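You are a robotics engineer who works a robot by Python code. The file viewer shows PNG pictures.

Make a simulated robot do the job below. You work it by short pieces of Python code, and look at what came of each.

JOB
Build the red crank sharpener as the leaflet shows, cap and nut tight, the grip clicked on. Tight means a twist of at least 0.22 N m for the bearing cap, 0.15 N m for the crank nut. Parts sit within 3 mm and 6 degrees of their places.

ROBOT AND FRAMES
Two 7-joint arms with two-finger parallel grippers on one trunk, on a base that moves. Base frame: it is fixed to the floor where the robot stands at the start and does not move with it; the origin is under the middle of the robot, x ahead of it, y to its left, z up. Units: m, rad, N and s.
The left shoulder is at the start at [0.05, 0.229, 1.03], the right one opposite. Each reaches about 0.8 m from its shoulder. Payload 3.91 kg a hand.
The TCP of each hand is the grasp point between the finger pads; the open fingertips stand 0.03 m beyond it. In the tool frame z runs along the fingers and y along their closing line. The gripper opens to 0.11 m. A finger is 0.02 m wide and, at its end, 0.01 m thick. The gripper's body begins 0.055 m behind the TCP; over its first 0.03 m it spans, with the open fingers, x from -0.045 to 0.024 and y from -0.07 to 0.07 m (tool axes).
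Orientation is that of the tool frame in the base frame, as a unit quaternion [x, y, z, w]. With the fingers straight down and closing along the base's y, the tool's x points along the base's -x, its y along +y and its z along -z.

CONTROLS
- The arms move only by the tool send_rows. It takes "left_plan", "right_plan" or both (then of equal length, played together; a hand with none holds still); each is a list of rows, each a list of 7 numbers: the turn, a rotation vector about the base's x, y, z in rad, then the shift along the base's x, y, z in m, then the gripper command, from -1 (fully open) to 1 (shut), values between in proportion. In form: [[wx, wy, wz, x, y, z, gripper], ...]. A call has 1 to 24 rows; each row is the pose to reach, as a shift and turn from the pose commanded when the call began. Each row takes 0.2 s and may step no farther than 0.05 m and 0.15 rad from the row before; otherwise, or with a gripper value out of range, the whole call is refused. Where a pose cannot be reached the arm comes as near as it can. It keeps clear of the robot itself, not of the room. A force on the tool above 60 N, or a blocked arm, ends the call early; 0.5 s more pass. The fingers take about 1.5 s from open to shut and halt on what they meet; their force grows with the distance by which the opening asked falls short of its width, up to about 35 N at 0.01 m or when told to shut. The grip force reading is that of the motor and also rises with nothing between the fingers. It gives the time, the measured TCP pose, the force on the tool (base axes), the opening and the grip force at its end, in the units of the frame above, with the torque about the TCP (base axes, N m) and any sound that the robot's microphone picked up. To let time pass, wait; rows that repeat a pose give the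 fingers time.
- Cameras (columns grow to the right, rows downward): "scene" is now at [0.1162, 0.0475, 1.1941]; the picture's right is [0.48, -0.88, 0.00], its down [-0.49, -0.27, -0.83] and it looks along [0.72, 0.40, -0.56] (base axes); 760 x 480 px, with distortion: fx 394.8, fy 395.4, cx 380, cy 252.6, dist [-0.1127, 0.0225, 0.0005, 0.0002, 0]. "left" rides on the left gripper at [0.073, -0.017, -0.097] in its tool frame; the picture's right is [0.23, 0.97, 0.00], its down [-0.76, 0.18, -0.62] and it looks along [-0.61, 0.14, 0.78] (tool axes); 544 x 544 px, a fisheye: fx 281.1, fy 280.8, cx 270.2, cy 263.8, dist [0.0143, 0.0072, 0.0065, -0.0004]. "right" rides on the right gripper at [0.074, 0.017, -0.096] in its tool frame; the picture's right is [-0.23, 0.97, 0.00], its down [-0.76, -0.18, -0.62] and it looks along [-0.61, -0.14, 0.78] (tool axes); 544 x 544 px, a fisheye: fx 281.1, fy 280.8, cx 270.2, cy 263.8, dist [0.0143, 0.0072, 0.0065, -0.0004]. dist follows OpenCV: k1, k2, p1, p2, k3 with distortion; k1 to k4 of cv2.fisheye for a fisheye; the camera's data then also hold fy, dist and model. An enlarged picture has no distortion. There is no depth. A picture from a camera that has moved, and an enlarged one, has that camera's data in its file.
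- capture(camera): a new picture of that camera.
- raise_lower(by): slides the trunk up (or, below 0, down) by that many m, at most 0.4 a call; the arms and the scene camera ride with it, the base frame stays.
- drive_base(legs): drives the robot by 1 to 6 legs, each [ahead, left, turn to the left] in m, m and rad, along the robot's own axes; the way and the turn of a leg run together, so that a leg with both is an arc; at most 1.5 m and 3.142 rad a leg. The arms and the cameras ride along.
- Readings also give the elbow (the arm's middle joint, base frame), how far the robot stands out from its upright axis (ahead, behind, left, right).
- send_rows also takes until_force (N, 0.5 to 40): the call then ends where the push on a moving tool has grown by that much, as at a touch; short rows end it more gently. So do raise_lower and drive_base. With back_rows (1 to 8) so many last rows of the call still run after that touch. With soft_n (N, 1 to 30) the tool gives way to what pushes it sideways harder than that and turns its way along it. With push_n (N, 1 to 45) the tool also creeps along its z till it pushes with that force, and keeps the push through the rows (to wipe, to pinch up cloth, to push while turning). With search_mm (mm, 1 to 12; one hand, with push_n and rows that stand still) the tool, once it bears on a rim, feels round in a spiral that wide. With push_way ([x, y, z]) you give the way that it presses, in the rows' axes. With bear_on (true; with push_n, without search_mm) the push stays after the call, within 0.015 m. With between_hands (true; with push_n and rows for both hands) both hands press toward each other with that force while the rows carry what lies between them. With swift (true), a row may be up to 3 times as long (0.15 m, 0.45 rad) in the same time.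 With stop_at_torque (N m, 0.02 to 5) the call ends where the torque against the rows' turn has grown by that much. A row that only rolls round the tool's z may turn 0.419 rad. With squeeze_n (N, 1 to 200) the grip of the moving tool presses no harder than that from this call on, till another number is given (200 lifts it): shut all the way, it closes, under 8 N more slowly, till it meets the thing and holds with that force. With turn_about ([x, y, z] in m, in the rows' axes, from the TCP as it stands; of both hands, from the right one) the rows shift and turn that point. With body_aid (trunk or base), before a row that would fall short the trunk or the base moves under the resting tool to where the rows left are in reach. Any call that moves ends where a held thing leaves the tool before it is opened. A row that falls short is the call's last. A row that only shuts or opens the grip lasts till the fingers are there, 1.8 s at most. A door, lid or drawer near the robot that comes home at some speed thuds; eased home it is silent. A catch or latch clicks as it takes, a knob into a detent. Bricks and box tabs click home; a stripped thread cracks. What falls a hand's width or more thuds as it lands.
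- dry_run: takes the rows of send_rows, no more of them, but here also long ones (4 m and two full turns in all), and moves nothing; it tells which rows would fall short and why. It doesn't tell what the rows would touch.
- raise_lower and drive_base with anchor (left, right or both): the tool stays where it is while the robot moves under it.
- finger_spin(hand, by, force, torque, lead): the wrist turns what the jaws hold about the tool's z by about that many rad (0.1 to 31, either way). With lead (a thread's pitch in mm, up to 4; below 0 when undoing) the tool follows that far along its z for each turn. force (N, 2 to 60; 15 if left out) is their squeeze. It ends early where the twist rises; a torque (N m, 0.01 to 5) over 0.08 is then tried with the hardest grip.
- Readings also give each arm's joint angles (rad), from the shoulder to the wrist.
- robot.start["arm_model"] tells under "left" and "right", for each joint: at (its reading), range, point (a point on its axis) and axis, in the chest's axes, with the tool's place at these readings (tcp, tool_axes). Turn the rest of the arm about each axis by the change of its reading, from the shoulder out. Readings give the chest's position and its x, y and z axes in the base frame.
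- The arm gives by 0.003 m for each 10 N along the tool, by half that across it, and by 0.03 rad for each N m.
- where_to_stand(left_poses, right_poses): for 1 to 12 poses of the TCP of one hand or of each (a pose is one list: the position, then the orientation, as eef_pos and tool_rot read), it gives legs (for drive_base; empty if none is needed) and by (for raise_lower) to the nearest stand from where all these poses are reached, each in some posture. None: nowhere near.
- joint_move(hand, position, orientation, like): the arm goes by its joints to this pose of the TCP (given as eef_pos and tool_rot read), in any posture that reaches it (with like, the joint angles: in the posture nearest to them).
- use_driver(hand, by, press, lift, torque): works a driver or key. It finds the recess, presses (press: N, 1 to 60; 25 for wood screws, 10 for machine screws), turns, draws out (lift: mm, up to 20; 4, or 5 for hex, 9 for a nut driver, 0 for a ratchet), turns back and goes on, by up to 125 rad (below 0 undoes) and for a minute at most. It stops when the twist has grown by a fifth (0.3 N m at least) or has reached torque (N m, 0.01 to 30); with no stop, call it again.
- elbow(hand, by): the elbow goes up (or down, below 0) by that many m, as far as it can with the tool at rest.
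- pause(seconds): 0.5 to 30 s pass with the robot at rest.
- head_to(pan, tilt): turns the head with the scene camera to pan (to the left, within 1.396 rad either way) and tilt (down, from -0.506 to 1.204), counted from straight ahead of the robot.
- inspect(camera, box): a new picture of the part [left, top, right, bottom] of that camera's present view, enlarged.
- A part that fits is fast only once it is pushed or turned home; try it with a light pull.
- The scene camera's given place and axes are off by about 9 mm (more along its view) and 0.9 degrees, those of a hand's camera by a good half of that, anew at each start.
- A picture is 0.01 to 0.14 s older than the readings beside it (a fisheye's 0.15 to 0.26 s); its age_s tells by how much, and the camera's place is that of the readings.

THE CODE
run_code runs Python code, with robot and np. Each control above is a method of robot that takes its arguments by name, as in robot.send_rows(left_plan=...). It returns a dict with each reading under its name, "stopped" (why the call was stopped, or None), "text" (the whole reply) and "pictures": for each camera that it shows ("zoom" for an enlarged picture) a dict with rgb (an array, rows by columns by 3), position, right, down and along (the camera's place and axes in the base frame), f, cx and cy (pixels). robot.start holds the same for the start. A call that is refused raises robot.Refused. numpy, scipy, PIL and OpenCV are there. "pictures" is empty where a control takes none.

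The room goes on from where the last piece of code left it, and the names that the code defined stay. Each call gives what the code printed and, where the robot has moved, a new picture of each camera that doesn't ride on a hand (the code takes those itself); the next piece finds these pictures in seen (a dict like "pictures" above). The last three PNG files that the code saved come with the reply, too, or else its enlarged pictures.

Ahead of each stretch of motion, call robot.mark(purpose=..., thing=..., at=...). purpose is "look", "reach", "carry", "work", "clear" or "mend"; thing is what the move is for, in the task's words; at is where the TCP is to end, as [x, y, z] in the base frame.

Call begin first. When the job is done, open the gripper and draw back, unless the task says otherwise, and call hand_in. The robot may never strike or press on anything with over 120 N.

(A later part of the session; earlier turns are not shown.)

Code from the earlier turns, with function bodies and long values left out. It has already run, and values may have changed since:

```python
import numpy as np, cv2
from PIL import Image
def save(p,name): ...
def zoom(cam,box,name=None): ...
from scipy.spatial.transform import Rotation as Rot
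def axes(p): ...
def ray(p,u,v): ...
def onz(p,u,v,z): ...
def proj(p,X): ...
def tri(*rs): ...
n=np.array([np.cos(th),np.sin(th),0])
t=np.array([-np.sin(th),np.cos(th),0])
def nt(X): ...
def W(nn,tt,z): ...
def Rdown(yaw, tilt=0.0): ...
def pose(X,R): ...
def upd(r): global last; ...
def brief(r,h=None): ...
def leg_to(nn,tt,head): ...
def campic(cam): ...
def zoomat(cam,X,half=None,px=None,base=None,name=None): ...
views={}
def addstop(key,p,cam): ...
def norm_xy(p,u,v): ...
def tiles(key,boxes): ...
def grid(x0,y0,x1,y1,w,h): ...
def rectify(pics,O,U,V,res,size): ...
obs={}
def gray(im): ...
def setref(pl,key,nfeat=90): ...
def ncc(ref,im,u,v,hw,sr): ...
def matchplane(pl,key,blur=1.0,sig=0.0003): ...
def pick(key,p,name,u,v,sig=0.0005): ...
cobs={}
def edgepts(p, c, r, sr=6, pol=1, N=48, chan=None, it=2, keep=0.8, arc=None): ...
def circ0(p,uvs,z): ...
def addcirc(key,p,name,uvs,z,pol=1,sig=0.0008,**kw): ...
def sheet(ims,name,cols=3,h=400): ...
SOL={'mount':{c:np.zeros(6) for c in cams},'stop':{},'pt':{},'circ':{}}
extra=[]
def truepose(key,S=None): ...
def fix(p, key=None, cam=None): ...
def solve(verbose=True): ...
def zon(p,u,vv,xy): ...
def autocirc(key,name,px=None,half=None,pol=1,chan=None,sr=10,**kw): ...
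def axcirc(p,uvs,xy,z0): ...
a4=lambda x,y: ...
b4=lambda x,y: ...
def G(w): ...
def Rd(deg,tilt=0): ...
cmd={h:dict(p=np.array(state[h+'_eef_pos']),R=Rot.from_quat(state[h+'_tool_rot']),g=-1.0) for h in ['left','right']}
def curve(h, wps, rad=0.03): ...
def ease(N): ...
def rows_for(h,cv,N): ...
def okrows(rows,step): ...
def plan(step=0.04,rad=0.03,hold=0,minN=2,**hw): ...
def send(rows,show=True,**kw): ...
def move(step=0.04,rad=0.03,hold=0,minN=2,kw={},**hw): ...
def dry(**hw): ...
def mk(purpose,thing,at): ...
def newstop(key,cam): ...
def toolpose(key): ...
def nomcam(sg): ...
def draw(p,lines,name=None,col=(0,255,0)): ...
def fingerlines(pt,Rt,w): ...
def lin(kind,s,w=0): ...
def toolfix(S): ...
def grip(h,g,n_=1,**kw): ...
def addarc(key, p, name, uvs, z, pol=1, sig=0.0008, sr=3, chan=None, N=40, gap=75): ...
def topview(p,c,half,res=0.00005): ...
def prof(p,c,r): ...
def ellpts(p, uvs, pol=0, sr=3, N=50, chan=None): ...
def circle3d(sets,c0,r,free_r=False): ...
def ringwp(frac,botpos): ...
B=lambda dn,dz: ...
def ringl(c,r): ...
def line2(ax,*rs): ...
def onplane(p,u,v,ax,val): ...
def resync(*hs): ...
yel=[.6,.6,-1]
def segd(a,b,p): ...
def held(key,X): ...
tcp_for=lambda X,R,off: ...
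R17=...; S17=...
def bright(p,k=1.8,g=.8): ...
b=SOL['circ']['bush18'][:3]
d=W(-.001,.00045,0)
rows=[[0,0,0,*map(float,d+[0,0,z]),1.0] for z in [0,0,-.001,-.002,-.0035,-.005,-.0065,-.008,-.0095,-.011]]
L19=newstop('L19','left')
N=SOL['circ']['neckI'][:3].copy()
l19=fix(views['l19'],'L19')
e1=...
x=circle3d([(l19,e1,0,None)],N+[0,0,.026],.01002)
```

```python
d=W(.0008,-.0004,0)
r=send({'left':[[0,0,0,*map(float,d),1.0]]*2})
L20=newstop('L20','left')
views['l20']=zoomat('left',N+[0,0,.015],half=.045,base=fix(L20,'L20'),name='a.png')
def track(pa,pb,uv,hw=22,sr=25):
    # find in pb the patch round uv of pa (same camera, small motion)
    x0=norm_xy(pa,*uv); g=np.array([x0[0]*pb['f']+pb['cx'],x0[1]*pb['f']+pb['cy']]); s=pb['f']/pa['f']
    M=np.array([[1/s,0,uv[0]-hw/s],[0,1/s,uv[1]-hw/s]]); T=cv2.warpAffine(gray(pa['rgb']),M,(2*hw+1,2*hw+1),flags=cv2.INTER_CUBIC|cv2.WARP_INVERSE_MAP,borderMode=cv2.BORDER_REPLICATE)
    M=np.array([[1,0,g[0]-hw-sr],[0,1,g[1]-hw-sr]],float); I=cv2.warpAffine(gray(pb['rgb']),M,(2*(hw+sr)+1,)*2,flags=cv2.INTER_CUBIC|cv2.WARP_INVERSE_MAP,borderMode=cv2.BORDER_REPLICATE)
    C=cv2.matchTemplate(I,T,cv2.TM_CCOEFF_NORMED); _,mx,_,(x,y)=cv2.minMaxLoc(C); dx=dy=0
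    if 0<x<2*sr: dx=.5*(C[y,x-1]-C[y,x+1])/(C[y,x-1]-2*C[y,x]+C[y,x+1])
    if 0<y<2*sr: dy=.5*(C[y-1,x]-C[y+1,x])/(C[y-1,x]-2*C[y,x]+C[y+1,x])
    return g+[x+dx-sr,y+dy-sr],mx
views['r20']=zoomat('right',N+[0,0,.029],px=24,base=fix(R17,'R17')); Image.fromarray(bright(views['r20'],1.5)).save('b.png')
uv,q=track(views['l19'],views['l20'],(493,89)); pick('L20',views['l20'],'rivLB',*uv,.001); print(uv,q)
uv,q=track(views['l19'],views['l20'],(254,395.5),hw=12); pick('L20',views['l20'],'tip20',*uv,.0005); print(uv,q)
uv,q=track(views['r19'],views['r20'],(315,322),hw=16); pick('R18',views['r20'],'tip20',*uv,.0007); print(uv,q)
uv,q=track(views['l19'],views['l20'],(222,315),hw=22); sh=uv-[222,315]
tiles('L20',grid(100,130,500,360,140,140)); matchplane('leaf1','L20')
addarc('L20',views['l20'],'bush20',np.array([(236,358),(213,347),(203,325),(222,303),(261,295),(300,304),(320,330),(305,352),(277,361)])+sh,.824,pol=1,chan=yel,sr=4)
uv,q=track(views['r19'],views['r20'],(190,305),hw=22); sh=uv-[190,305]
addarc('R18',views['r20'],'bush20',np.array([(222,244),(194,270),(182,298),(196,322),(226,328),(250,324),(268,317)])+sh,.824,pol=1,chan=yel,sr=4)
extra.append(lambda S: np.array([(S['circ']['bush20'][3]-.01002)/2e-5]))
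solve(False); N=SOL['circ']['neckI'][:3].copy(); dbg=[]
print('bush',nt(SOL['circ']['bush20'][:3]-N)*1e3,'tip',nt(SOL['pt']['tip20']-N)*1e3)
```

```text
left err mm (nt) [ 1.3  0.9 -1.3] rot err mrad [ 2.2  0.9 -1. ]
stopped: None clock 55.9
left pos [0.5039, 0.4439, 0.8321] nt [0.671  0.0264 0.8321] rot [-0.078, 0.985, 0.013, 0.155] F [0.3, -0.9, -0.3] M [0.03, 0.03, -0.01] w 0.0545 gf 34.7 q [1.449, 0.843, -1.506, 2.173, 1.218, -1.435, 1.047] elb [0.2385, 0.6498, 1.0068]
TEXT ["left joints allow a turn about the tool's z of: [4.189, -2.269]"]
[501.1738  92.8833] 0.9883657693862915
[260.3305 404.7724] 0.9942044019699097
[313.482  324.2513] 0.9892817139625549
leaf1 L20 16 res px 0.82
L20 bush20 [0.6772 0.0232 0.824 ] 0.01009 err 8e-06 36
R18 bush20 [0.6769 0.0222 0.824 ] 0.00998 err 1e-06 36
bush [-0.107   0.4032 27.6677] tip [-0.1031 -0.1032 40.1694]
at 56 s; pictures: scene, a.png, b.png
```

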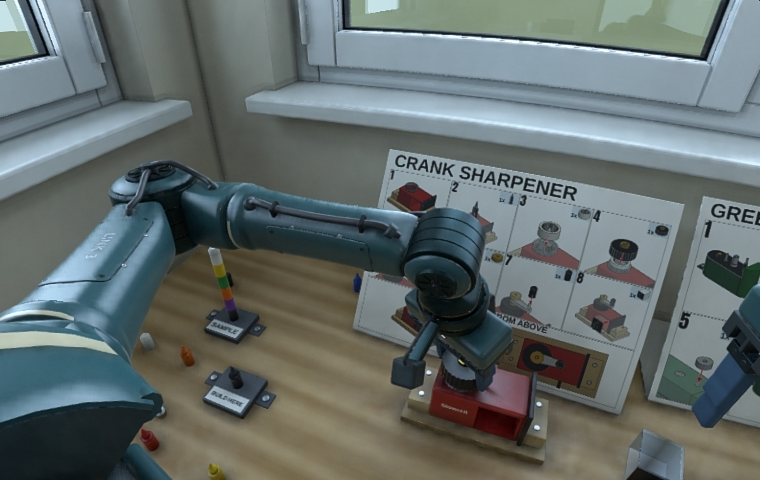

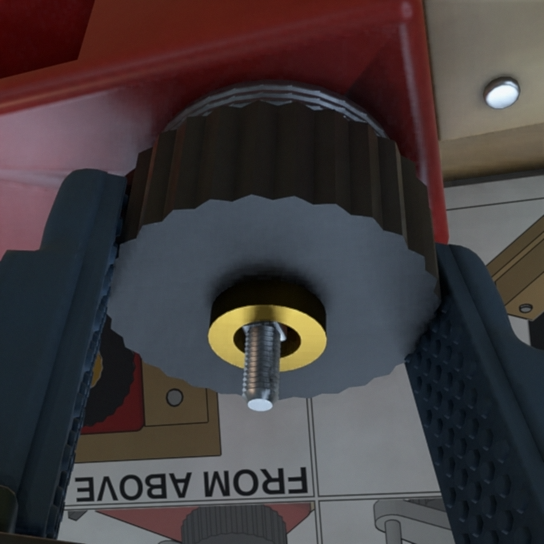

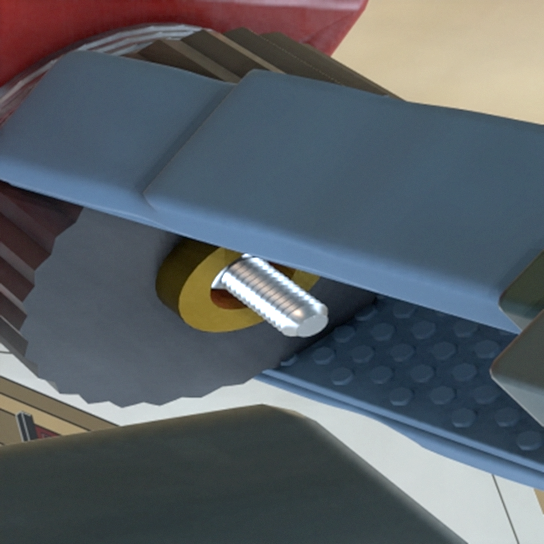

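```python
mk('work','bearing cap',cmd['left']['p']+[0,0,-.006])
r=send({'left':[[0,0,0,0,0,0,1.0]]*3},push_n=8,search_mm=2,push_way=[0,0,-1.0]); print(r.get('left_mean force'))
L21=newstop('L21','left')
views['l21']=zoomat('left',N+[0,0,.015],half=.045,base=fix(L21,'L21'),name='a.png')
views['r21']=zoomat('right',N+[0,0,.024],px=24,base=fix(R17,'R17')); Image.fromarray(bright(views['r21'],1.5)).save('b.png')
views['s21']=zoomat('scene',N+[0,0,.01],half=.045,base=fix(S17,'S17'),name='c.png')
```

```text
left err mm (nt) [ 0.5  0.4 -5.1] rot err mrad [ -4.4  -6.6 -19.4]
stopped: None clock 73.5
left pos [0.5037, 0.4434, 0.828] nt [0.6705 0.0261 0.828 ] rot [-0.069, 0.985, 0.011, 0.16] F [8.0, 0.5, 7.1] M [-0.11, 0.03, -0.04] w 0.0545 gf 34.9 q [1.391, 0.848, -1.466, 2.178, 1.185, -1.443, 1.019] elb [0.2326, 0.6522, 0.9969]
TEXT ["left joints allow a turn about the tool's z of: [4.189, -2.269]", 'the left tool went since the first touch: [-0.0002, 0.0001, -0.0001]']
[-2.02, -1.74, 7.35]
at 74 s; pictures: scene, a.png, b.png, c.png
```

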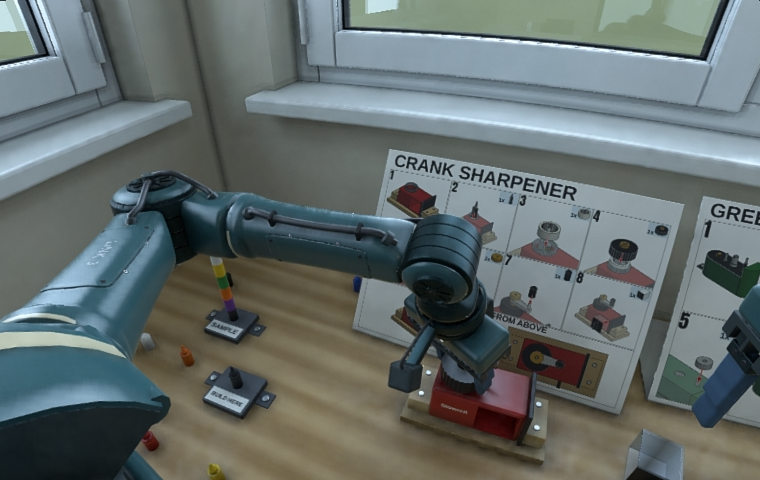

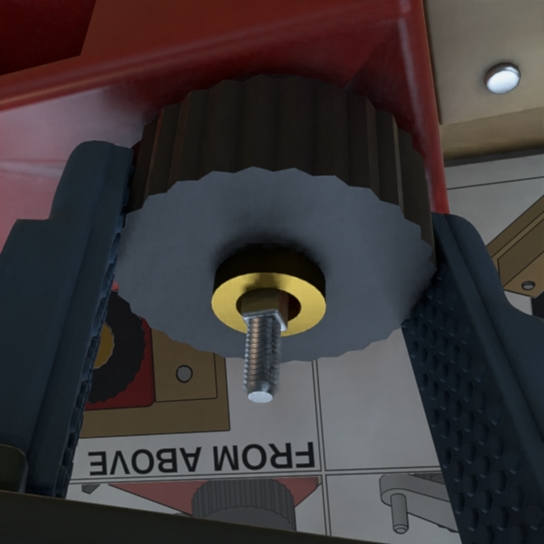

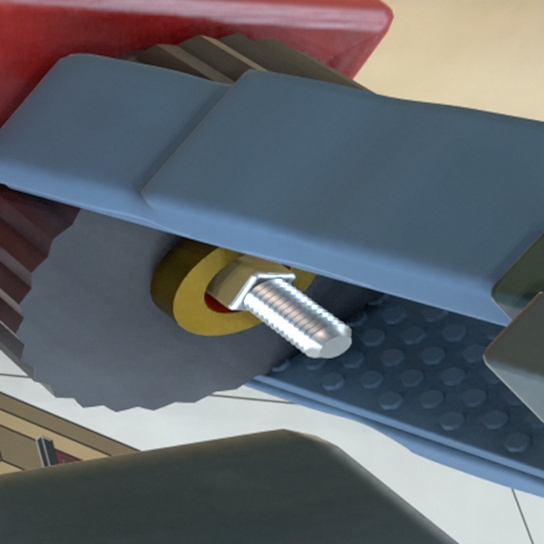

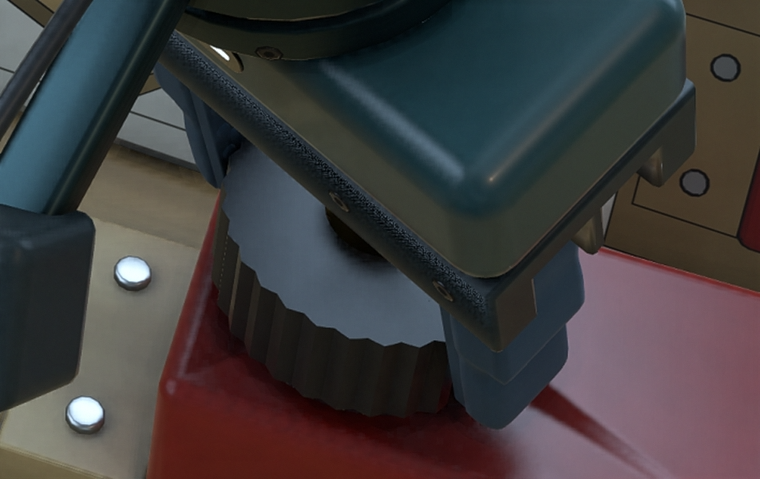

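```python
tgt=np.array([N[0],N[1],.8295])
mk('reach','bearing cap',tgt)
r=grip('left',G(.068)); resync('left')
r=move(left=[(tgt+[0,0,.002],Rd(0),G(.068))],step=0.02,hold=1)
L22=newstop('L22','left')
views['l22']=zoomat('left',N+[0,0,.015],half=.045,base=fix(L22,'L22'),name='a.png')
views['s22']=zoomat('scene',N+[0,0,.01],half=.045,base=fix(S17,'S17'),name='b.png')
```

```text
left err mm (nt) [-0.   0.3  0. ] rot err mrad [2.5 0.7 2.3]
stopped: None clock 74.7
left pos [0.5035, 0.4436, 0.828] nt [0.6705 0.0264 0.828 ] rot [-0.07, 0.985, 0.012, 0.159] F [0.4, 1.1, -0.1] M [0.0, 0.0, -0.02] w 0.0682 gf 0.1 q [1.391, 0.846, -1.464, 2.176, 1.185, -1.445, 1.018] elb [0.2326, 0.6522, 0.9969]
TEXT ["left joints allow a turn about the tool's z of: [4.189, -2.269]"]
left err mm (nt) [-2.4  1.3 -4.7] rot err mrad [ 2.   5.7 17.6]
stopped: None clock 77.3
left pos [0.5086, 0.4443, 0.8268] nt [0.6749 0.0237 0.8268] rot [-0.343, 0.939, 0.0, -0.003] F [-0.3, 0.5, -0.2] M [0.01, 0.01, 0.05] w 0.0682 gf 0.0 q [1.389, 0.702, -1.407, 1.915, 1.463, -1.665, 1.445] elb [0.2736, 0.6308, 0.9915]
TEXT ["left joints allow a turn about the tool's z of: [4.363, -1.571]"]
at 77 s; pictures: scene, a.png, b.png
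```

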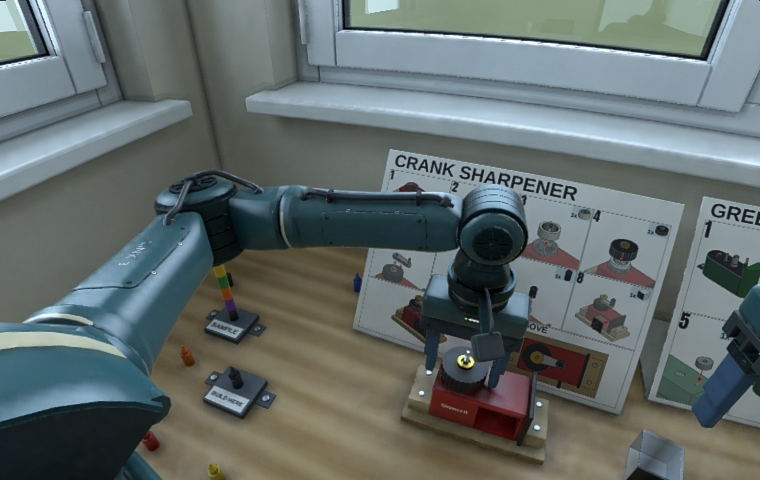

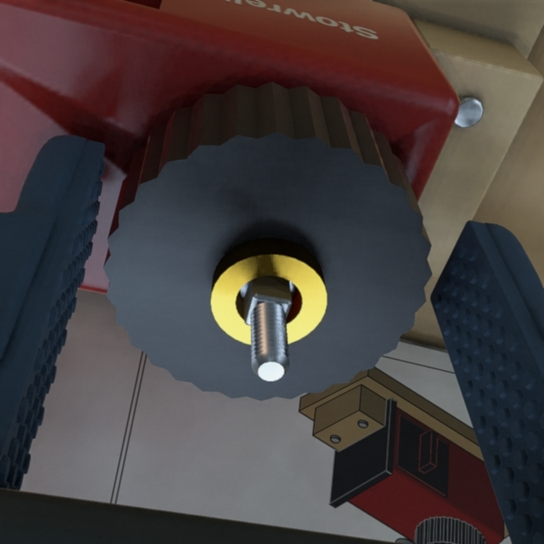

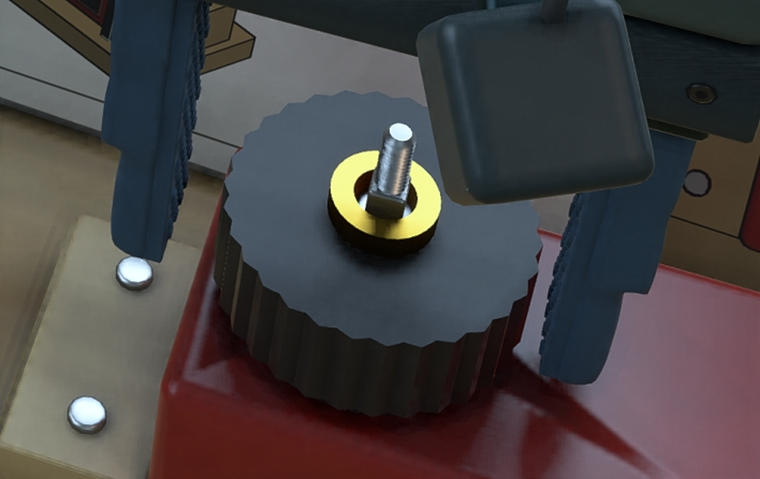

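```python
pick('L22',views['l22'],'rivLF',470,111,.0015); obs.pop(('L22','rivLF'))
tiles('L22',grid(100,130,500,360,140,140)); matchplane('leaf1','L22')
S22=newstop('S22','scene'); tiles('S22',grid(340,150,700,420,190,120)); matchplane('leaf1','S22')
pick('S22',views['s22'],'rivLB',134.5,272,.0007); pick('S22',views['s22'],'rivLF',86.5,414,.0007)
addarc('L22',views['l22'],'bush22',[(248,343),(221,326),(211,297),(230,265),(269,254),(308,267),(328,300),(315,331),(290,344)],.8195,pol=1,chan=yel,sr=4)
addarc('S22',views['s22'],'bush22',[(377,151),(345,163),(329,195),(348,228),(388,239),(425,228),(441,198),(432,173),(418,160)],.8195,pol=1,chan=yel,sr=4)
pick('L22',views['l22'],'tip22',270.5,371,.0005); pick('S22',views['s22'],'tip22',400.5,132.5,.0005)
extra.append(lambda S: np.array([(S['circ']['bush22'][3]-.01002)/2e-5]))
solve(False); N=SOL['circ']['neckI'][:3].copy(); dbg=[]
b=SOL['circ']['bush22'][:3]; pt,Rt=toolpose('L22')
print('bush',nt(b-N)*1e3,'tip',nt(SOL['pt']['tip22']-N)*1e3,'tool',nt(pt-N)*1e3,'tool z',nt(Rt[:,2]),'tool x',nt(Rt[:,0]),'bush in hand',held('L22',b)*1e3)
l22=fix(views['l22'],'L22'); e1=ellpts(l22,[(248,343),(221,326),(211,297),(230,265),(269,254),(308,267),(328,300),(315,331),(290,344)],pol=1,chan=yel,sr=4)
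x=circle3d([(l22,e1,0,None)],b,.01002)
```

```text
leaf1 L22 10 res px 0.8
leaf1 S22 45 res px 0.07
L22 bush22 [0.6766 0.0222 0.8195] 0.00999 err 7e-06 39
S22 bush22 [0.6763 0.0227 0.8195] 0.00999 err 5e-06 39
bush [-0.1008  0.0111 22.3366] tip [-0.949  -0.549  40.5948] tool [-2.3022  2.3571 30.5882] tool z [-0.0055  0.0033 -1.    ] tool x [-0.9998 -0.0183  0.0054] bush in hand [-2.2029 -2.4137  8.2317]
centre-neck mm [-0.04  0.03 22.25] axis leans to (n,t) deg [-0.13  0.04] r 0.01002 res 1.6e-05
at 77 s; pictures: 506_zoom.png, 507_zoom.png, 508_zoom.png
```

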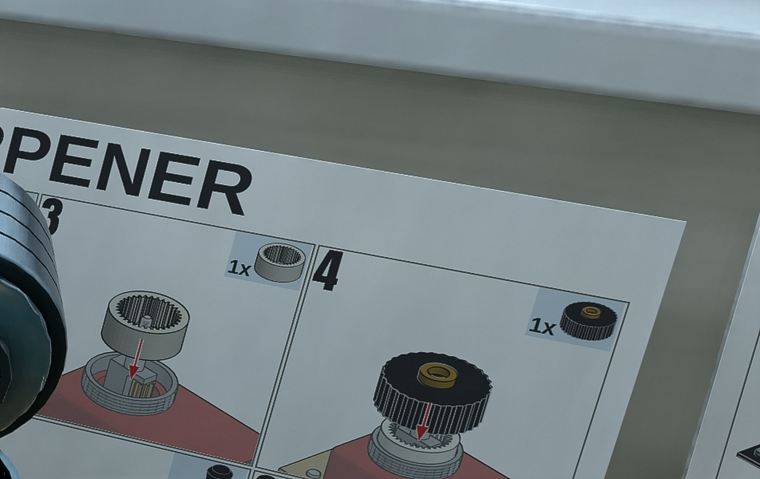

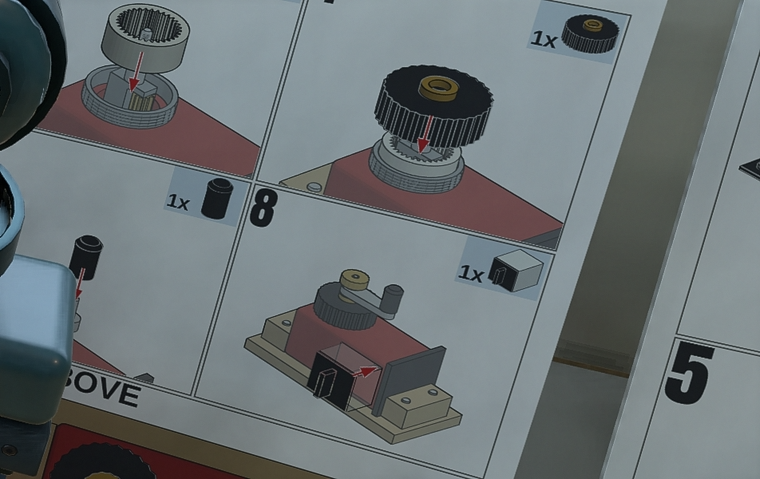

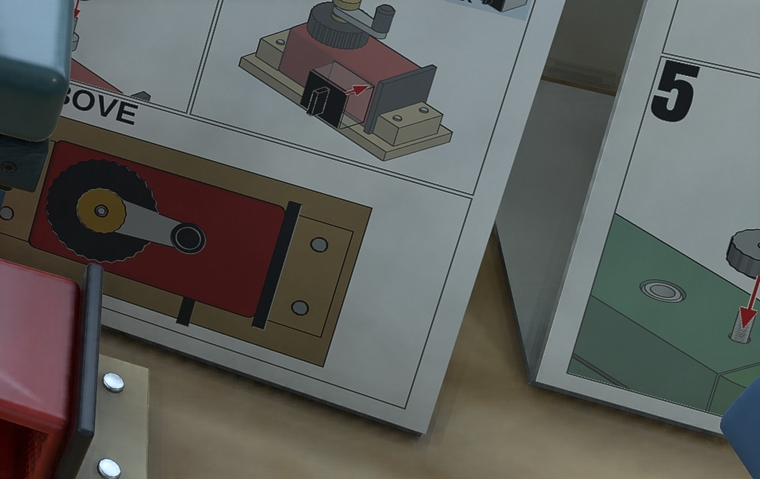

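```python
def align(h,key,target,Rwant,g=None):
    # rows that bring the measured tool pose to the wanted one
    pt,Rt=toolpose(key); return (cmd[h]['p']+(np.array(target)-pt),(Rwant*Rot.from_matrix(Rt).inv())*cmd[h]['R'],g)
yaw=np.degrees(np.arctan2(-(Rt[:,0]@t),-(Rt[:,0]@n)))
r=move(left=[align('left','L22',[N[0],N[1],pt[2]+.001],Rd(yaw),G(.064))])
mk('work','bearing cap',[N[0],N[1],.824])
r=upd(robot.finger_spin(hand='left',by=6.5,force=20,torque=0.33,lead=2.0)); print(r['text']); resync('left')
L23=newstop('L23','left')
views['l23']=zoomat('left',N+[0,0,.015],half=.045,base=fix(L23,'L23'),name='a.png')
views['s23']=zoomat('scene',N+[0,0,.01],half=.045,base=fix(S17,'S17'),name='b.png')
```

```text
left err mm (nt) [ 0.   0.5 -0.2] rot err mrad [ 3.3  5.5 -0. ]
stopped: None clock 78.2
left pos [0.5116, 0.4443, 0.8276] nt [0.6772 0.0219 0.8276] rot [-0.343, 0.939, 0.0, -0.003] F [-0.7, 0.5, 0.1] M [-0.02, -0.02, 0.03] w 0.0634 gf 0.1 q [1.391, 0.691, -1.405, 1.902, 1.463, -1.667, 1.442] elb [0.2766, 0.6296, 0.9907]
TEXT ["left joints allow a turn about the tool's z of: [4.363, -1.571]"]
clock: 96.3
left_eef_pos: [0.511, 0.4442, 0.8258]
left_tool_rot: [0.971, 0.24, 0.002, 0.003]
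left_ft_force: [-0.6, 0.2, 0.7]
left_mean force: [0.0, 0.17, 0.19]
left_moment: [0.05, 0.02, -0.03]
left_gripper_width: 0.0698
left_gripper_force: 0.0
left_joint angles: [1.285, 0.681, -1.274, 1.911, 1.398, -1.742, -1.93]
left_elbow: [0.2751, 0.6289, 0.9661]
right_eef_pos: [0.6187, 0.2109, 0.9453]
right_tool_rot: [-0.465, 0.885, -0.002, -0.001]
right_ft_force: [-0.2, 0.3, 1.2]
right_mean force: [0.07, -0.08, 0.11]
right_moment: [0.0, 0.01, 0.0]
right_gripper_width: 0.0703
right_gripper_force: 0.0
right_joint angles: [1.709, 0.604, -1.405, 1.847, -1.393, 1.777, -2.384]
right_elbow: [0.6418, -0.0805, 1.0705]
trunk travel left (down, up): [-0.254, 0.249]
robot x, y, heading: [0.1901, 0.1321, 0.454]
stands out: [0.525, 0.295, 0.475, 0.45]
chest position: [0.191, 0.1309, 1.0317]
chest axes: [[0.8985, 0.439, 0.0], [-0.439, 0.8985, 0.0], [0.0, 0.0, 1.0]]
head pan, tilt: [0.599, 0.621]
fingers rolled: 6.493
strokes: 3
at 96 s; pictures: scene, a.png, b.png
```

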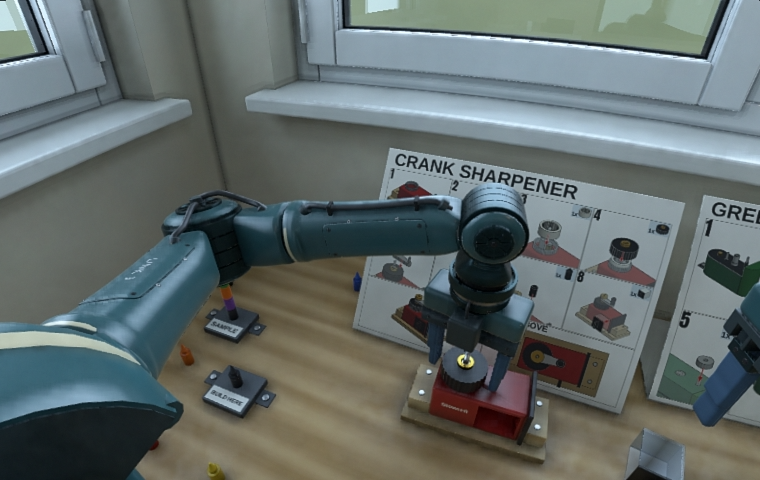

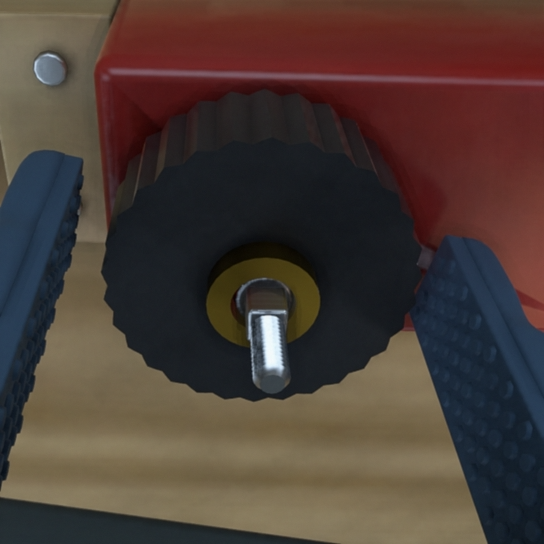

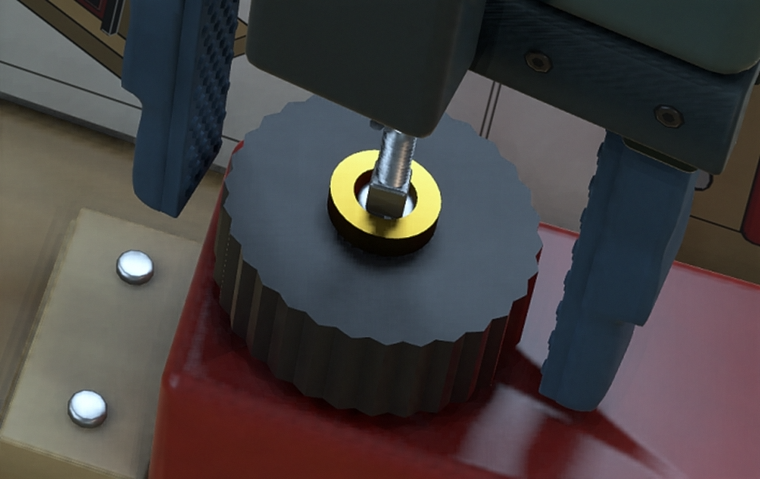

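```python
S23=newstop('S23','scene'); tiles('S23',grid(340,150,700,420,190,120)); matchplane('leaf1','S23')
for nm,uv in dict(rivLB=(134.5,272),rivLF=(86.5,414)).items():
    q,_=track(views['s22'],views['s23'],uv); pick('S23',views['s23'],nm,*q,.0007)
solve(False); N=SOL['circ']['neckI'][:3].copy()
s23=fix(views['s23'],'S23'); print('bush z mm',(zon(s23,385,194,N)[0]-N[2])*1e3,'before',(zon(fix(views['s22'],'S22'),385,195,N)[0]-N[2])*1e3)
if zon(s23,385,194,N)[0]-zon(fix(views['s22'],'S22'),385,195,N)[0]<-0.001:
    r=upd(robot.finger_spin(hand='left',by=13,force=20,torque=0.33,lead=2.0)); print(r['text']); resync('left')
    L24=newstop('L24','left')
    views['l24']=zoomat('left',N+[0,0,.015],half=.045,base=fix(L24,'L24'),name='a.png')
    views['s24']=zoomat('scene',N+[0,0,.01],half=.045,base=fix(S17,'S17'),name='b.png')
```

```text
leaf1 S23 44 res px 0.07
bush z mm 19.941284192320442 before 21.829768846591268
clock: 146.7
left_eef_pos: [0.5107, 0.4443, 0.8215]
left_tool_rot: [0.207, 0.978, -0.002, 0.003]
left_ft_force: [-0.4, 0.7, 0.4]
left_mean force: [0.22, 0.03, -0.2]
left_moment: [0.01, -0.06, -0.04]
left_gripper_width: 0.07
left_gripper_force: 0.3
left_joint angles: [1.014, 0.579, -0.948, 1.915, 1.208, -1.965, 0.241]
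left_elbow: [0.2776, 0.6019, 0.9028]
right_eef_pos: [0.6187, 0.2108, 0.9453]
right_tool_rot: [-0.465, 0.885, -0.002, -0.001]
right_ft_force: [-0.8, 0.0, -0.1]
right_mean force: [0.03, 0.0, 0.15]
right_moment: [-0.03, 0.01, 0.03]
right_gripper_width: 0.0703
right_gripper_force: 0.1
right_joint angles: [1.709, 0.604, -1.405, 1.847, -1.393, 1.777, -2.384]
right_elbow: [0.6418, -0.0805, 1.0705]
trunk travel left (down, up): [-0.252, 0.251]
robot x, y, heading: [0.1901, 0.1321, 0.454]
stands out: [0.483, 0.295, 0.456, 0.45]
chest position: [0.191, 0.1309, 1.0317]
chest axes: [[0.8985, 0.439, 0.0], [-0.439, 0.8985, 0.0], [0.0, 0.0, 1.0]]
head pan, tilt: [0.599, 0.621]
fingers rolled: 10.175
strokes: 6
stopped: the twist at the wrist rose to the torque asked for
at 147 s; pictures: scene, a.png, b.png
```

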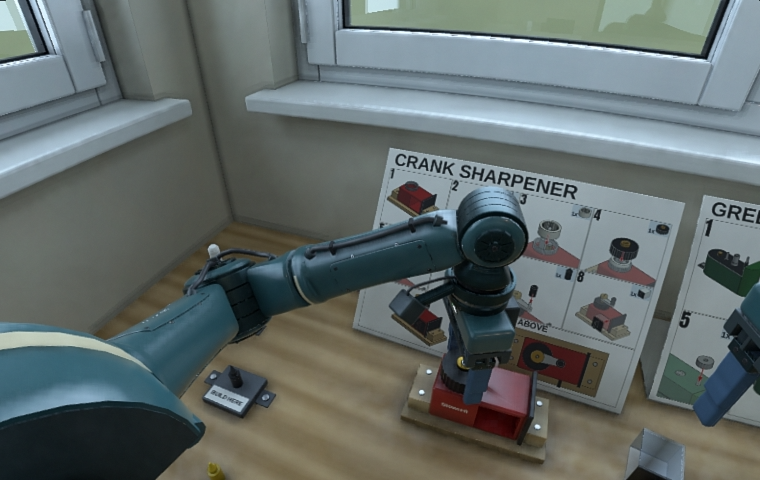

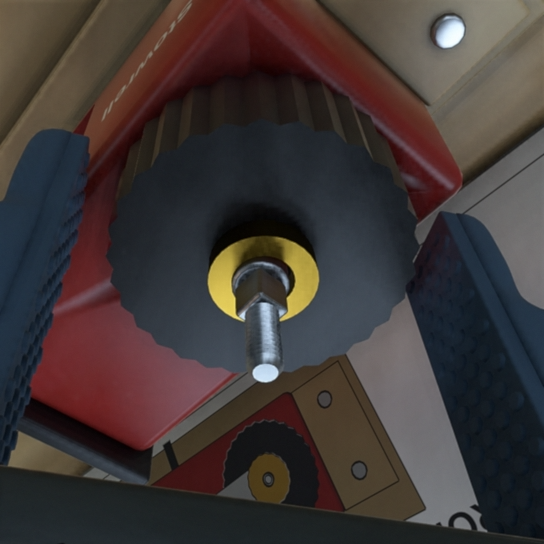

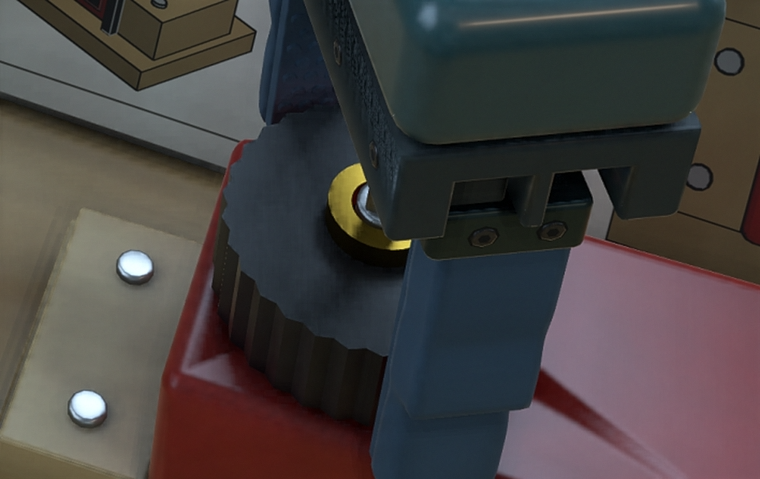

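```python
views['l24b']=zoomat('left',N+[0,0,.026],px=32,base=fix(L24,'L24'))
pick('L24',views['l24'],'rivLB',448,31,.0015); tiles('L24',grid(200,130,544,360,140,140)); matchplane('leaf1','L24'); solve(False); N=SOL['circ']['neckI'][:3].copy()
l24=fix(views['l24b'],'L24')
im=topview(l24,N+[0,0,.0255],.012,.00003); Image.fromarray((np.clip(im/255*1.4,0,1)**.8*255).astype(np.uint8)).save('a.png')
im=topview(fix(views['l23'],'L23'),N+[0,0,.0255],.012,.00003); Image.fromarray((np.clip(im/255*1.4,0,1)**.8*255).astype(np.uint8)).save('b.png')
CH=SOL['pt']['crankHole']; CP=SOL['pt']['crankPin']; print(nt(CH),nt(CP))
im=topview(fix(views['s1_crank'],'S1'),CH-t*.02,.04,.0001); Image.fromarray((np.clip(im/255*1.4,0,1)**.8*255).astype(np.uint8)).save('c.png')
print('bush z',(zon(l24,*proj(l24,onz(fix(views['l24'],'L24'),263,279,N[2]+.017))[0],N)[0]-N[2])*1e3)
e1=ellpts(fix(views['l24'],'L24'),[(243,321),(218,305),(208,278),(226,247),(265,236),(303,250),(319,282),(306,309),(284,321)],pol=1,chan=yel,sr=4)
x=circle3d([(fix(views['l24'],'L24'),e1,0,None)],N+[0,0,.017],.01002)
```

```text
leaf1 L24 10 res px 0.4
[0.5189 0.4469 0.7222] [0.513  0.4023 0.7377]
bush z 16.551035331635045
centre-neck mm [ 0.06  0.07 17.31] axis leans to (n,t) deg [-0.08  0.37] r 0.01002 res 1.6e-05
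at 147 s; pictures: a.png, b.png, c.png
```

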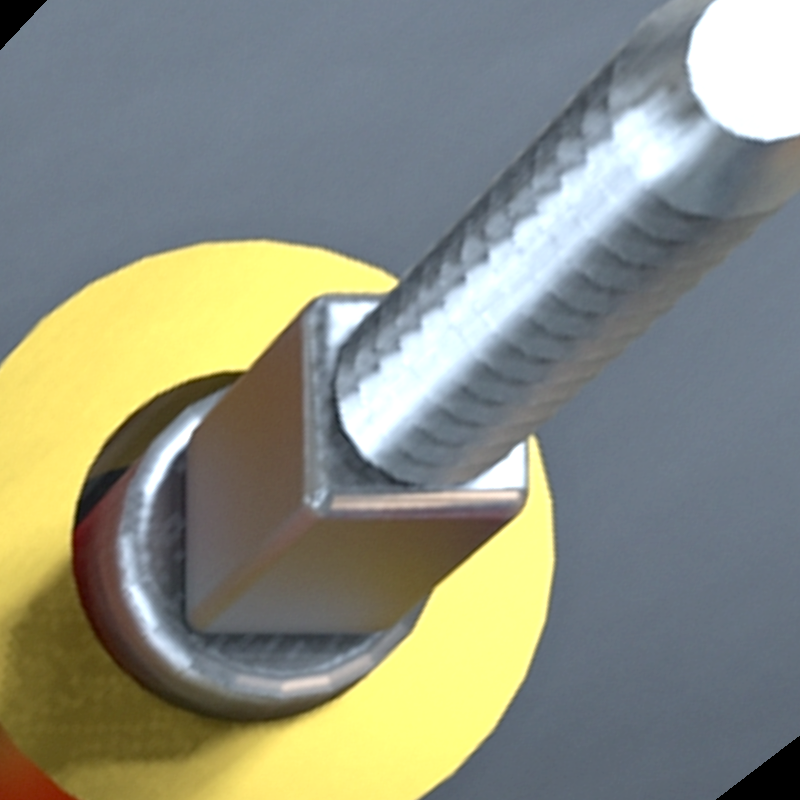

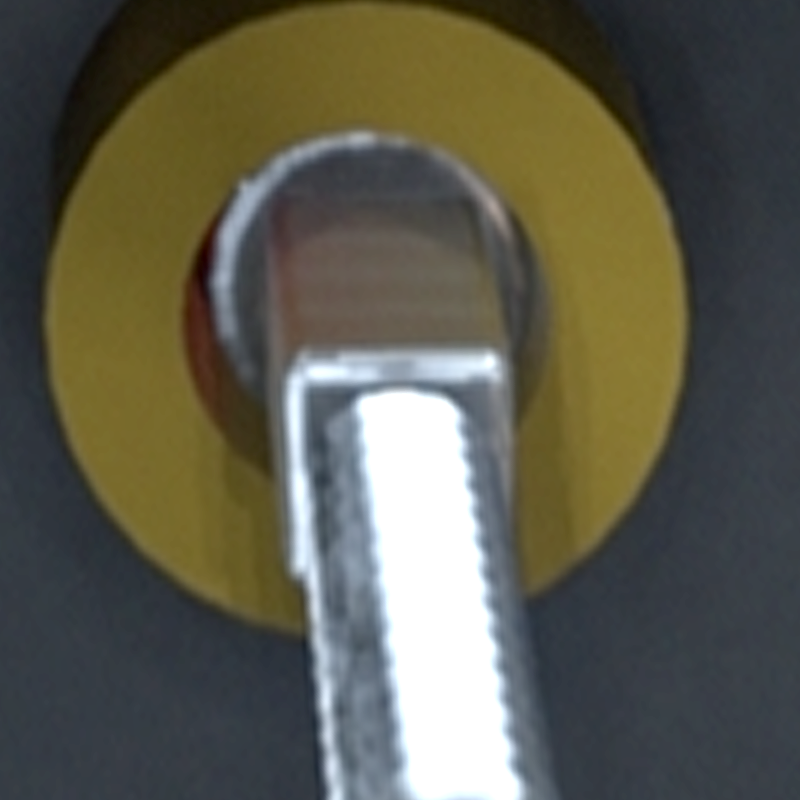

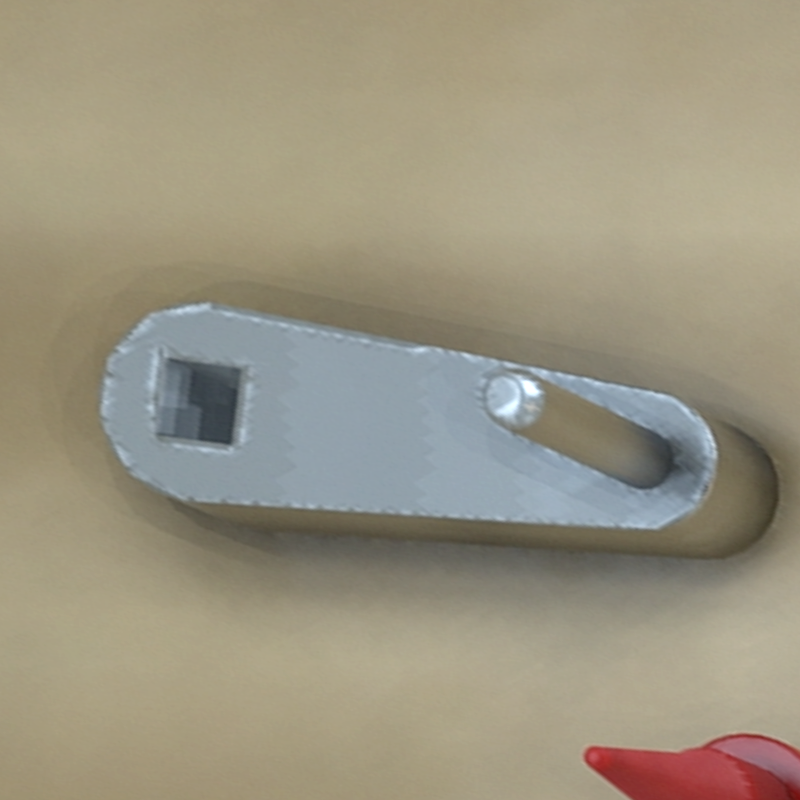

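```python
cmd['left']['g']=G(.07)
u=(CP-CH); u[2]=0; u/=np.linalg.norm(u); yawc=np.degrees(np.arctan2(u@t,u@n)); print(yawc)
gpc=CH+u*.003; gpc[2]=CH[2]-.0057+.03
p0=cmd['left']['p'].copy()
wps=[(p0+[0,0,.06],None,G(.066)),(W(.57,.27,.875),Rd(-85),G(.05)),(np.array([gpc[0],gpc[1],.85]),Rd(yawc),G(.042)),(np.array([gpc[0],gpc[1],.785]),Rd(yawc),G(.04))]
rr=dry(left=[(w[0],w[1] or cmd['left']['R']) for w in wps]+[(gpc,Rd(yawc))])
if 'every row' in rr['text']:
    mk('reach','crank',gpc)
    r=move(left=wps,rad=0.03,step=0.04,hold=2); print(nt(np.array(r['left_elbow'])))
    L25=newstop('L25','left'); S25=newstop('S25','scene')
    views['l25']=zoomat('left',CH+u*.012,half=.042,base=fix(L25,'L25'),name='a.png'); save(L25,'b.png')
    views['s25']=zoomat('scene',N+[0,0,.015],half=.04,base=fix(S25,'S25'),name='c.png')
```

```text
-97.60166729594305
every row is in reach
left err mm (nt) [-0.4  1.3  1.6] rot err mrad [-3.7 -1.5 -6. ]
stopped: None clock 150.5
left pos [0.1211, 0.6723, 0.7866] nt [0.5182 0.4451 0.7866] rot [0.491, 0.871, 0.0, 0.002] F [-0.4, 0.1, 0.3] M [-0.01, 0.0, -0.02] w 0.0406 gf 0.0 q [1.264, 2.192, -1.623, 2.176, 1.55, -1.216, -1.499] elb [-0.1209, 0.5279, 1.0786]
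TEXT ["left joints allow a turn about the tool's z of: [1.396, -4.363]"]
[0.2393 0.4858 1.0786]
at 151 s; pictures: scene, a.png, b.png, c.png
```

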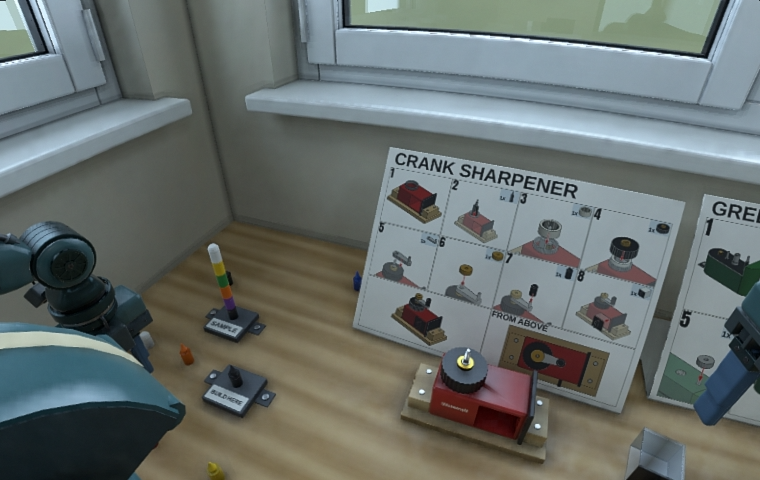

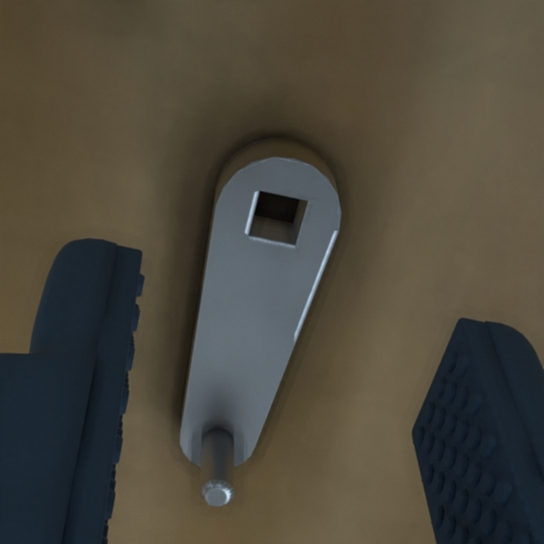

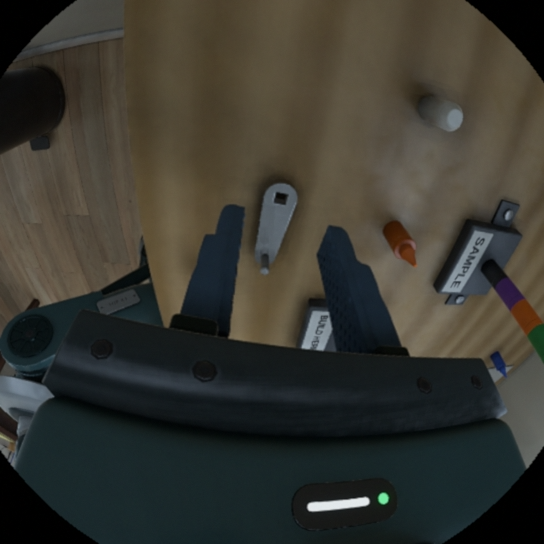

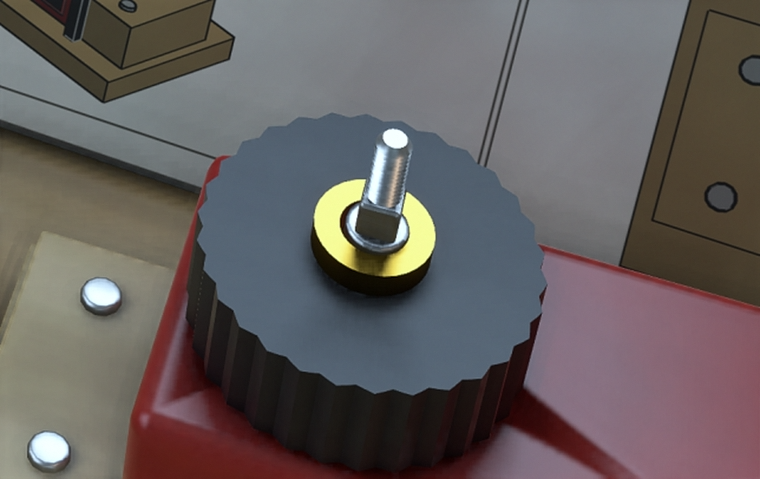

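```python
def diag(c):
    a,b,c_,d=[np.r_[q,1.] for q in c]; X=np.cross(np.cross(a,c_),np.cross(b,d)); return X[:2]/X[2]
hc=[(255.5,190.5),(307,200.5),(295.5,247),(244.5,235.5)]
pick('L25',views['l25'],'crankHole',*diag(hc),.0008); pick('L25',views['l25'],'crankPin',217,495,.0008)
solve(False); CH=SOL['pt']['crankHole']; CP=SOL['pt']['crankPin']; print(nt(CH),nt(CP),np.round(SOL['stop']['L25']*1e3,1))
l25=fix(views['l25'],'L25'); q=np.array([nt(onz(l25,*c,CH[2])) for c in hc]); print(q,[np.linalg.norm(q[i]-q[i-1]).round(4) for i in range(4)])
print('hub top',axcirc(l25,[(215,205),(240,167),(278,157),(325,177),(341,215)],CH,CH[2]),'hub bottom',axcirc(l25,[(222,165),(250,143),(278,137),(315,150),(333,172)],CH,.715))
u=(CP-CH); u[2]=0; print(np.linalg.norm(u)); u/=np.linalg.norm(u); yawc=np.degrees(np.arctan2(u@t,u@n)); print(yawc)
pt,Rt=toolpose('L25'); print(nt(pt),nt(Rt[:,2]),np.degrees(np.arctan2(-(Rt[:,0]@t),-(Rt[:,0]@n))))
```

```text
[0.5182 0.447  0.7224] [0.5126 0.4023 0.738 ] [ 0.7  0.5  0.1  0.6 -1.   0.4]
[[0.5145 0.4513 0.7224]
 [0.5227 0.4504 0.7224]
 [0.5219 0.4423 0.7224]
 [0.5135 0.4436 0.7224]] [np.float64(0.0078), np.float64(0.0082), np.float64(0.0081), np.float64(0.0085)]
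hub top (array([0.7226, 0.0101]), np.float64(0.0003021351927923188)) hub bottom (array([0.7156, 0.0104]), np.float64(9.895601209804206e-05))
0.04500931298284956
-97.05471816120662
[0.5185 0.4445 0.7863] [ 0.0025 -0.0066 -1.    ] -97.94232807089882
at 151 s; pictures: none, as the robot has not moved
```

```python
gpc=CH+u*.003; gpc[2]=.7468
w_=align('left','L25',gpc,Rd(yawc),G(.032))
r=move(left=[w_],step=0.015)
r=grip('left',1.0)
L26=newstop('L26','left')
views['l26']=zoomat('left',CH+u*.015,half=.036,base=fix(L26,'L26'),name='a.png')
```

```text
left err mm (nt) [0.4 1.2 0.9] rot err mrad [-5.5  0.  -7.1]
stopped: None clock 151.7
left pos [0.1212, 0.6721, 0.7468] nt [0.5181 0.4449 0.7468] rot [0.485, 0.875, -0.001, -0.001] F [0.5, -0.6, -0.5] M [0.01, 0.01, 0.0] w 0.0317 gf 0.0 q [1.232, 2.128, -1.74, 2.143, 1.468, -1.093, -1.442] elb [-0.1105, 0.5449, 1.0754]
TEXT ["left joints allow a turn about the tool's z of: [1.571, -4.363]"]
left err mm (nt) [0.2 1.  0.5] rot err mrad [-5.5  0.  -7.1]
stopped: None clock 152.5
left pos [0.1211, 0.6721, 0.7466] nt [0.518  0.445  0.7466] rot [0.485, 0.875, -0.001, -0.001] F [-0.4, -0.9, 0.0] M [0.0, -0.01, 0.0] w 0.0188 gf 34.7 q [1.232, 2.128, -1.742, 2.143, 1.468, -1.093, -1.442] elb [-0.1105, 0.5449, 1.0754]
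TEXT ["left joints allow a turn about the tool's z of: [1.571, -4.363]"]
at 153 s; pictures: scene, a.png
```

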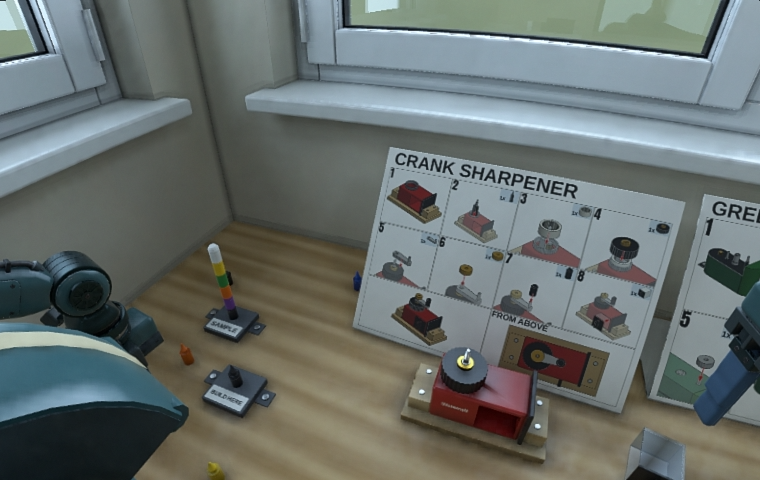

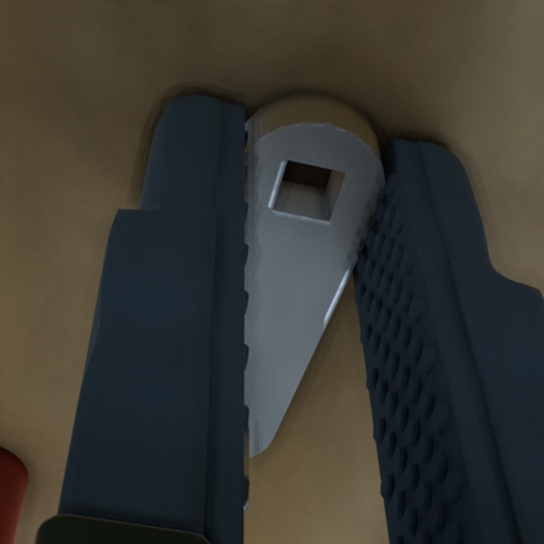

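```python
l26=fix(views['l26'],'L26'); pt,Rt=toolpose('L26')
hc26=[(283,160),(345.5,172),(329.5,222.5),(268,209)]
Q=np.array([onz(l26,*c,CH[2]) for c in hc26]); print([np.linalg.norm(Q[i]-Q[i-1]).round(4) for i in range(4)])
holeT=held('L26',Q.mean(0)); d=(Q[2]+Q[3]-Q[0]-Q[1]); d2=np.cross([0,0,1.],Q[1]+Q[2]-Q[0]-Q[3])
print(holeT*1e3,np.degrees(np.arctan2(d@t,d@n)),np.degrees(np.arctan2(-d2@t,-d2@n)),'hand yaw',np.degrees(np.arctan2(-(Rt[:,0]@t),-(Rt[:,0]@n))))
TIP=onz(fix(views['s25'],'S25'),395,138,N[2]+.040); print('tip',nt(TIP-N)*1e3)
Rp=Rd(-90); hv=tcp_for(np.array([N[0]-.0003,N[1]-.0003,N[2]+.040+.0035+.007]),Rp,holeT)
p0=cmd['left']['p'].copy()
wps=[(p0+[0,0,.075],None),(W(.56,.30,.875),Rd(-94)),(hv+[0,0,.015],Rp),(hv,Rp)]
rr=dry(left=[(w[0],w[1] or cmd['left']['R']) for w in wps])
if 'every row' in rr['text']:
    mk('carry','crank',hv-[0,0,.027])
    r=move(left=wps,rad=0.03,step=0.035,hold=2); print(nt(np.array(r['left_elbow'])))
    L27=newstop('L27','left'); S27=newstop('S27','scene'); R27=newstop('R27','right')
    views['l27']=zoomat('left',N+[0,0,.035],half=.04,base=fix(L27,'L27'),name='a.png')
    views['r27']=zoomat('right',N+[0,0,.035]-t*.01,half=.045,base=fix(R27,'R27'),name='b.png')
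    views['s27']=zoomat('scene',N+[0,0,.03],half=.045,base=fix(S27,'S27'),name='c.png')
```

```text
[np.float64(0.0077), np.float64(0.0083), np.float64(0.008), np.float64(0.0085)]
[ 2.9714 -0.2055 23.5474] -96.90146712430185 -97.51109407921443 hand yaw -97.12762020821825
tip [-0.1727 -0.2382 40.    ]
every row is in reach
left err mm (nt) [ 0.3 -0.6  0.4] rot err mrad [-4.4  4.6 -3.6]
stopped: None clock 156.6
left pos [0.5135, 0.442, 0.8706] nt [0.6773 0.0189 0.8706] rot [0.431, 0.902, -0.003, 0.001] F [1.4, -0.4, 0.6] M [0.07, -0.01, -0.02] w 0.0188 gf 35.6 q [1.433, 0.675, -1.323, 1.901, 1.524, -1.754, -0.141] elb [0.2864, 0.629, 1.0047]
TEXT ["left joints allow a turn about the tool's z of: [2.793, -3.142]"]
[0.6191 0.3072 1.0047]
at 157 s; pictures: scene, a.png, b.png, c.png
```

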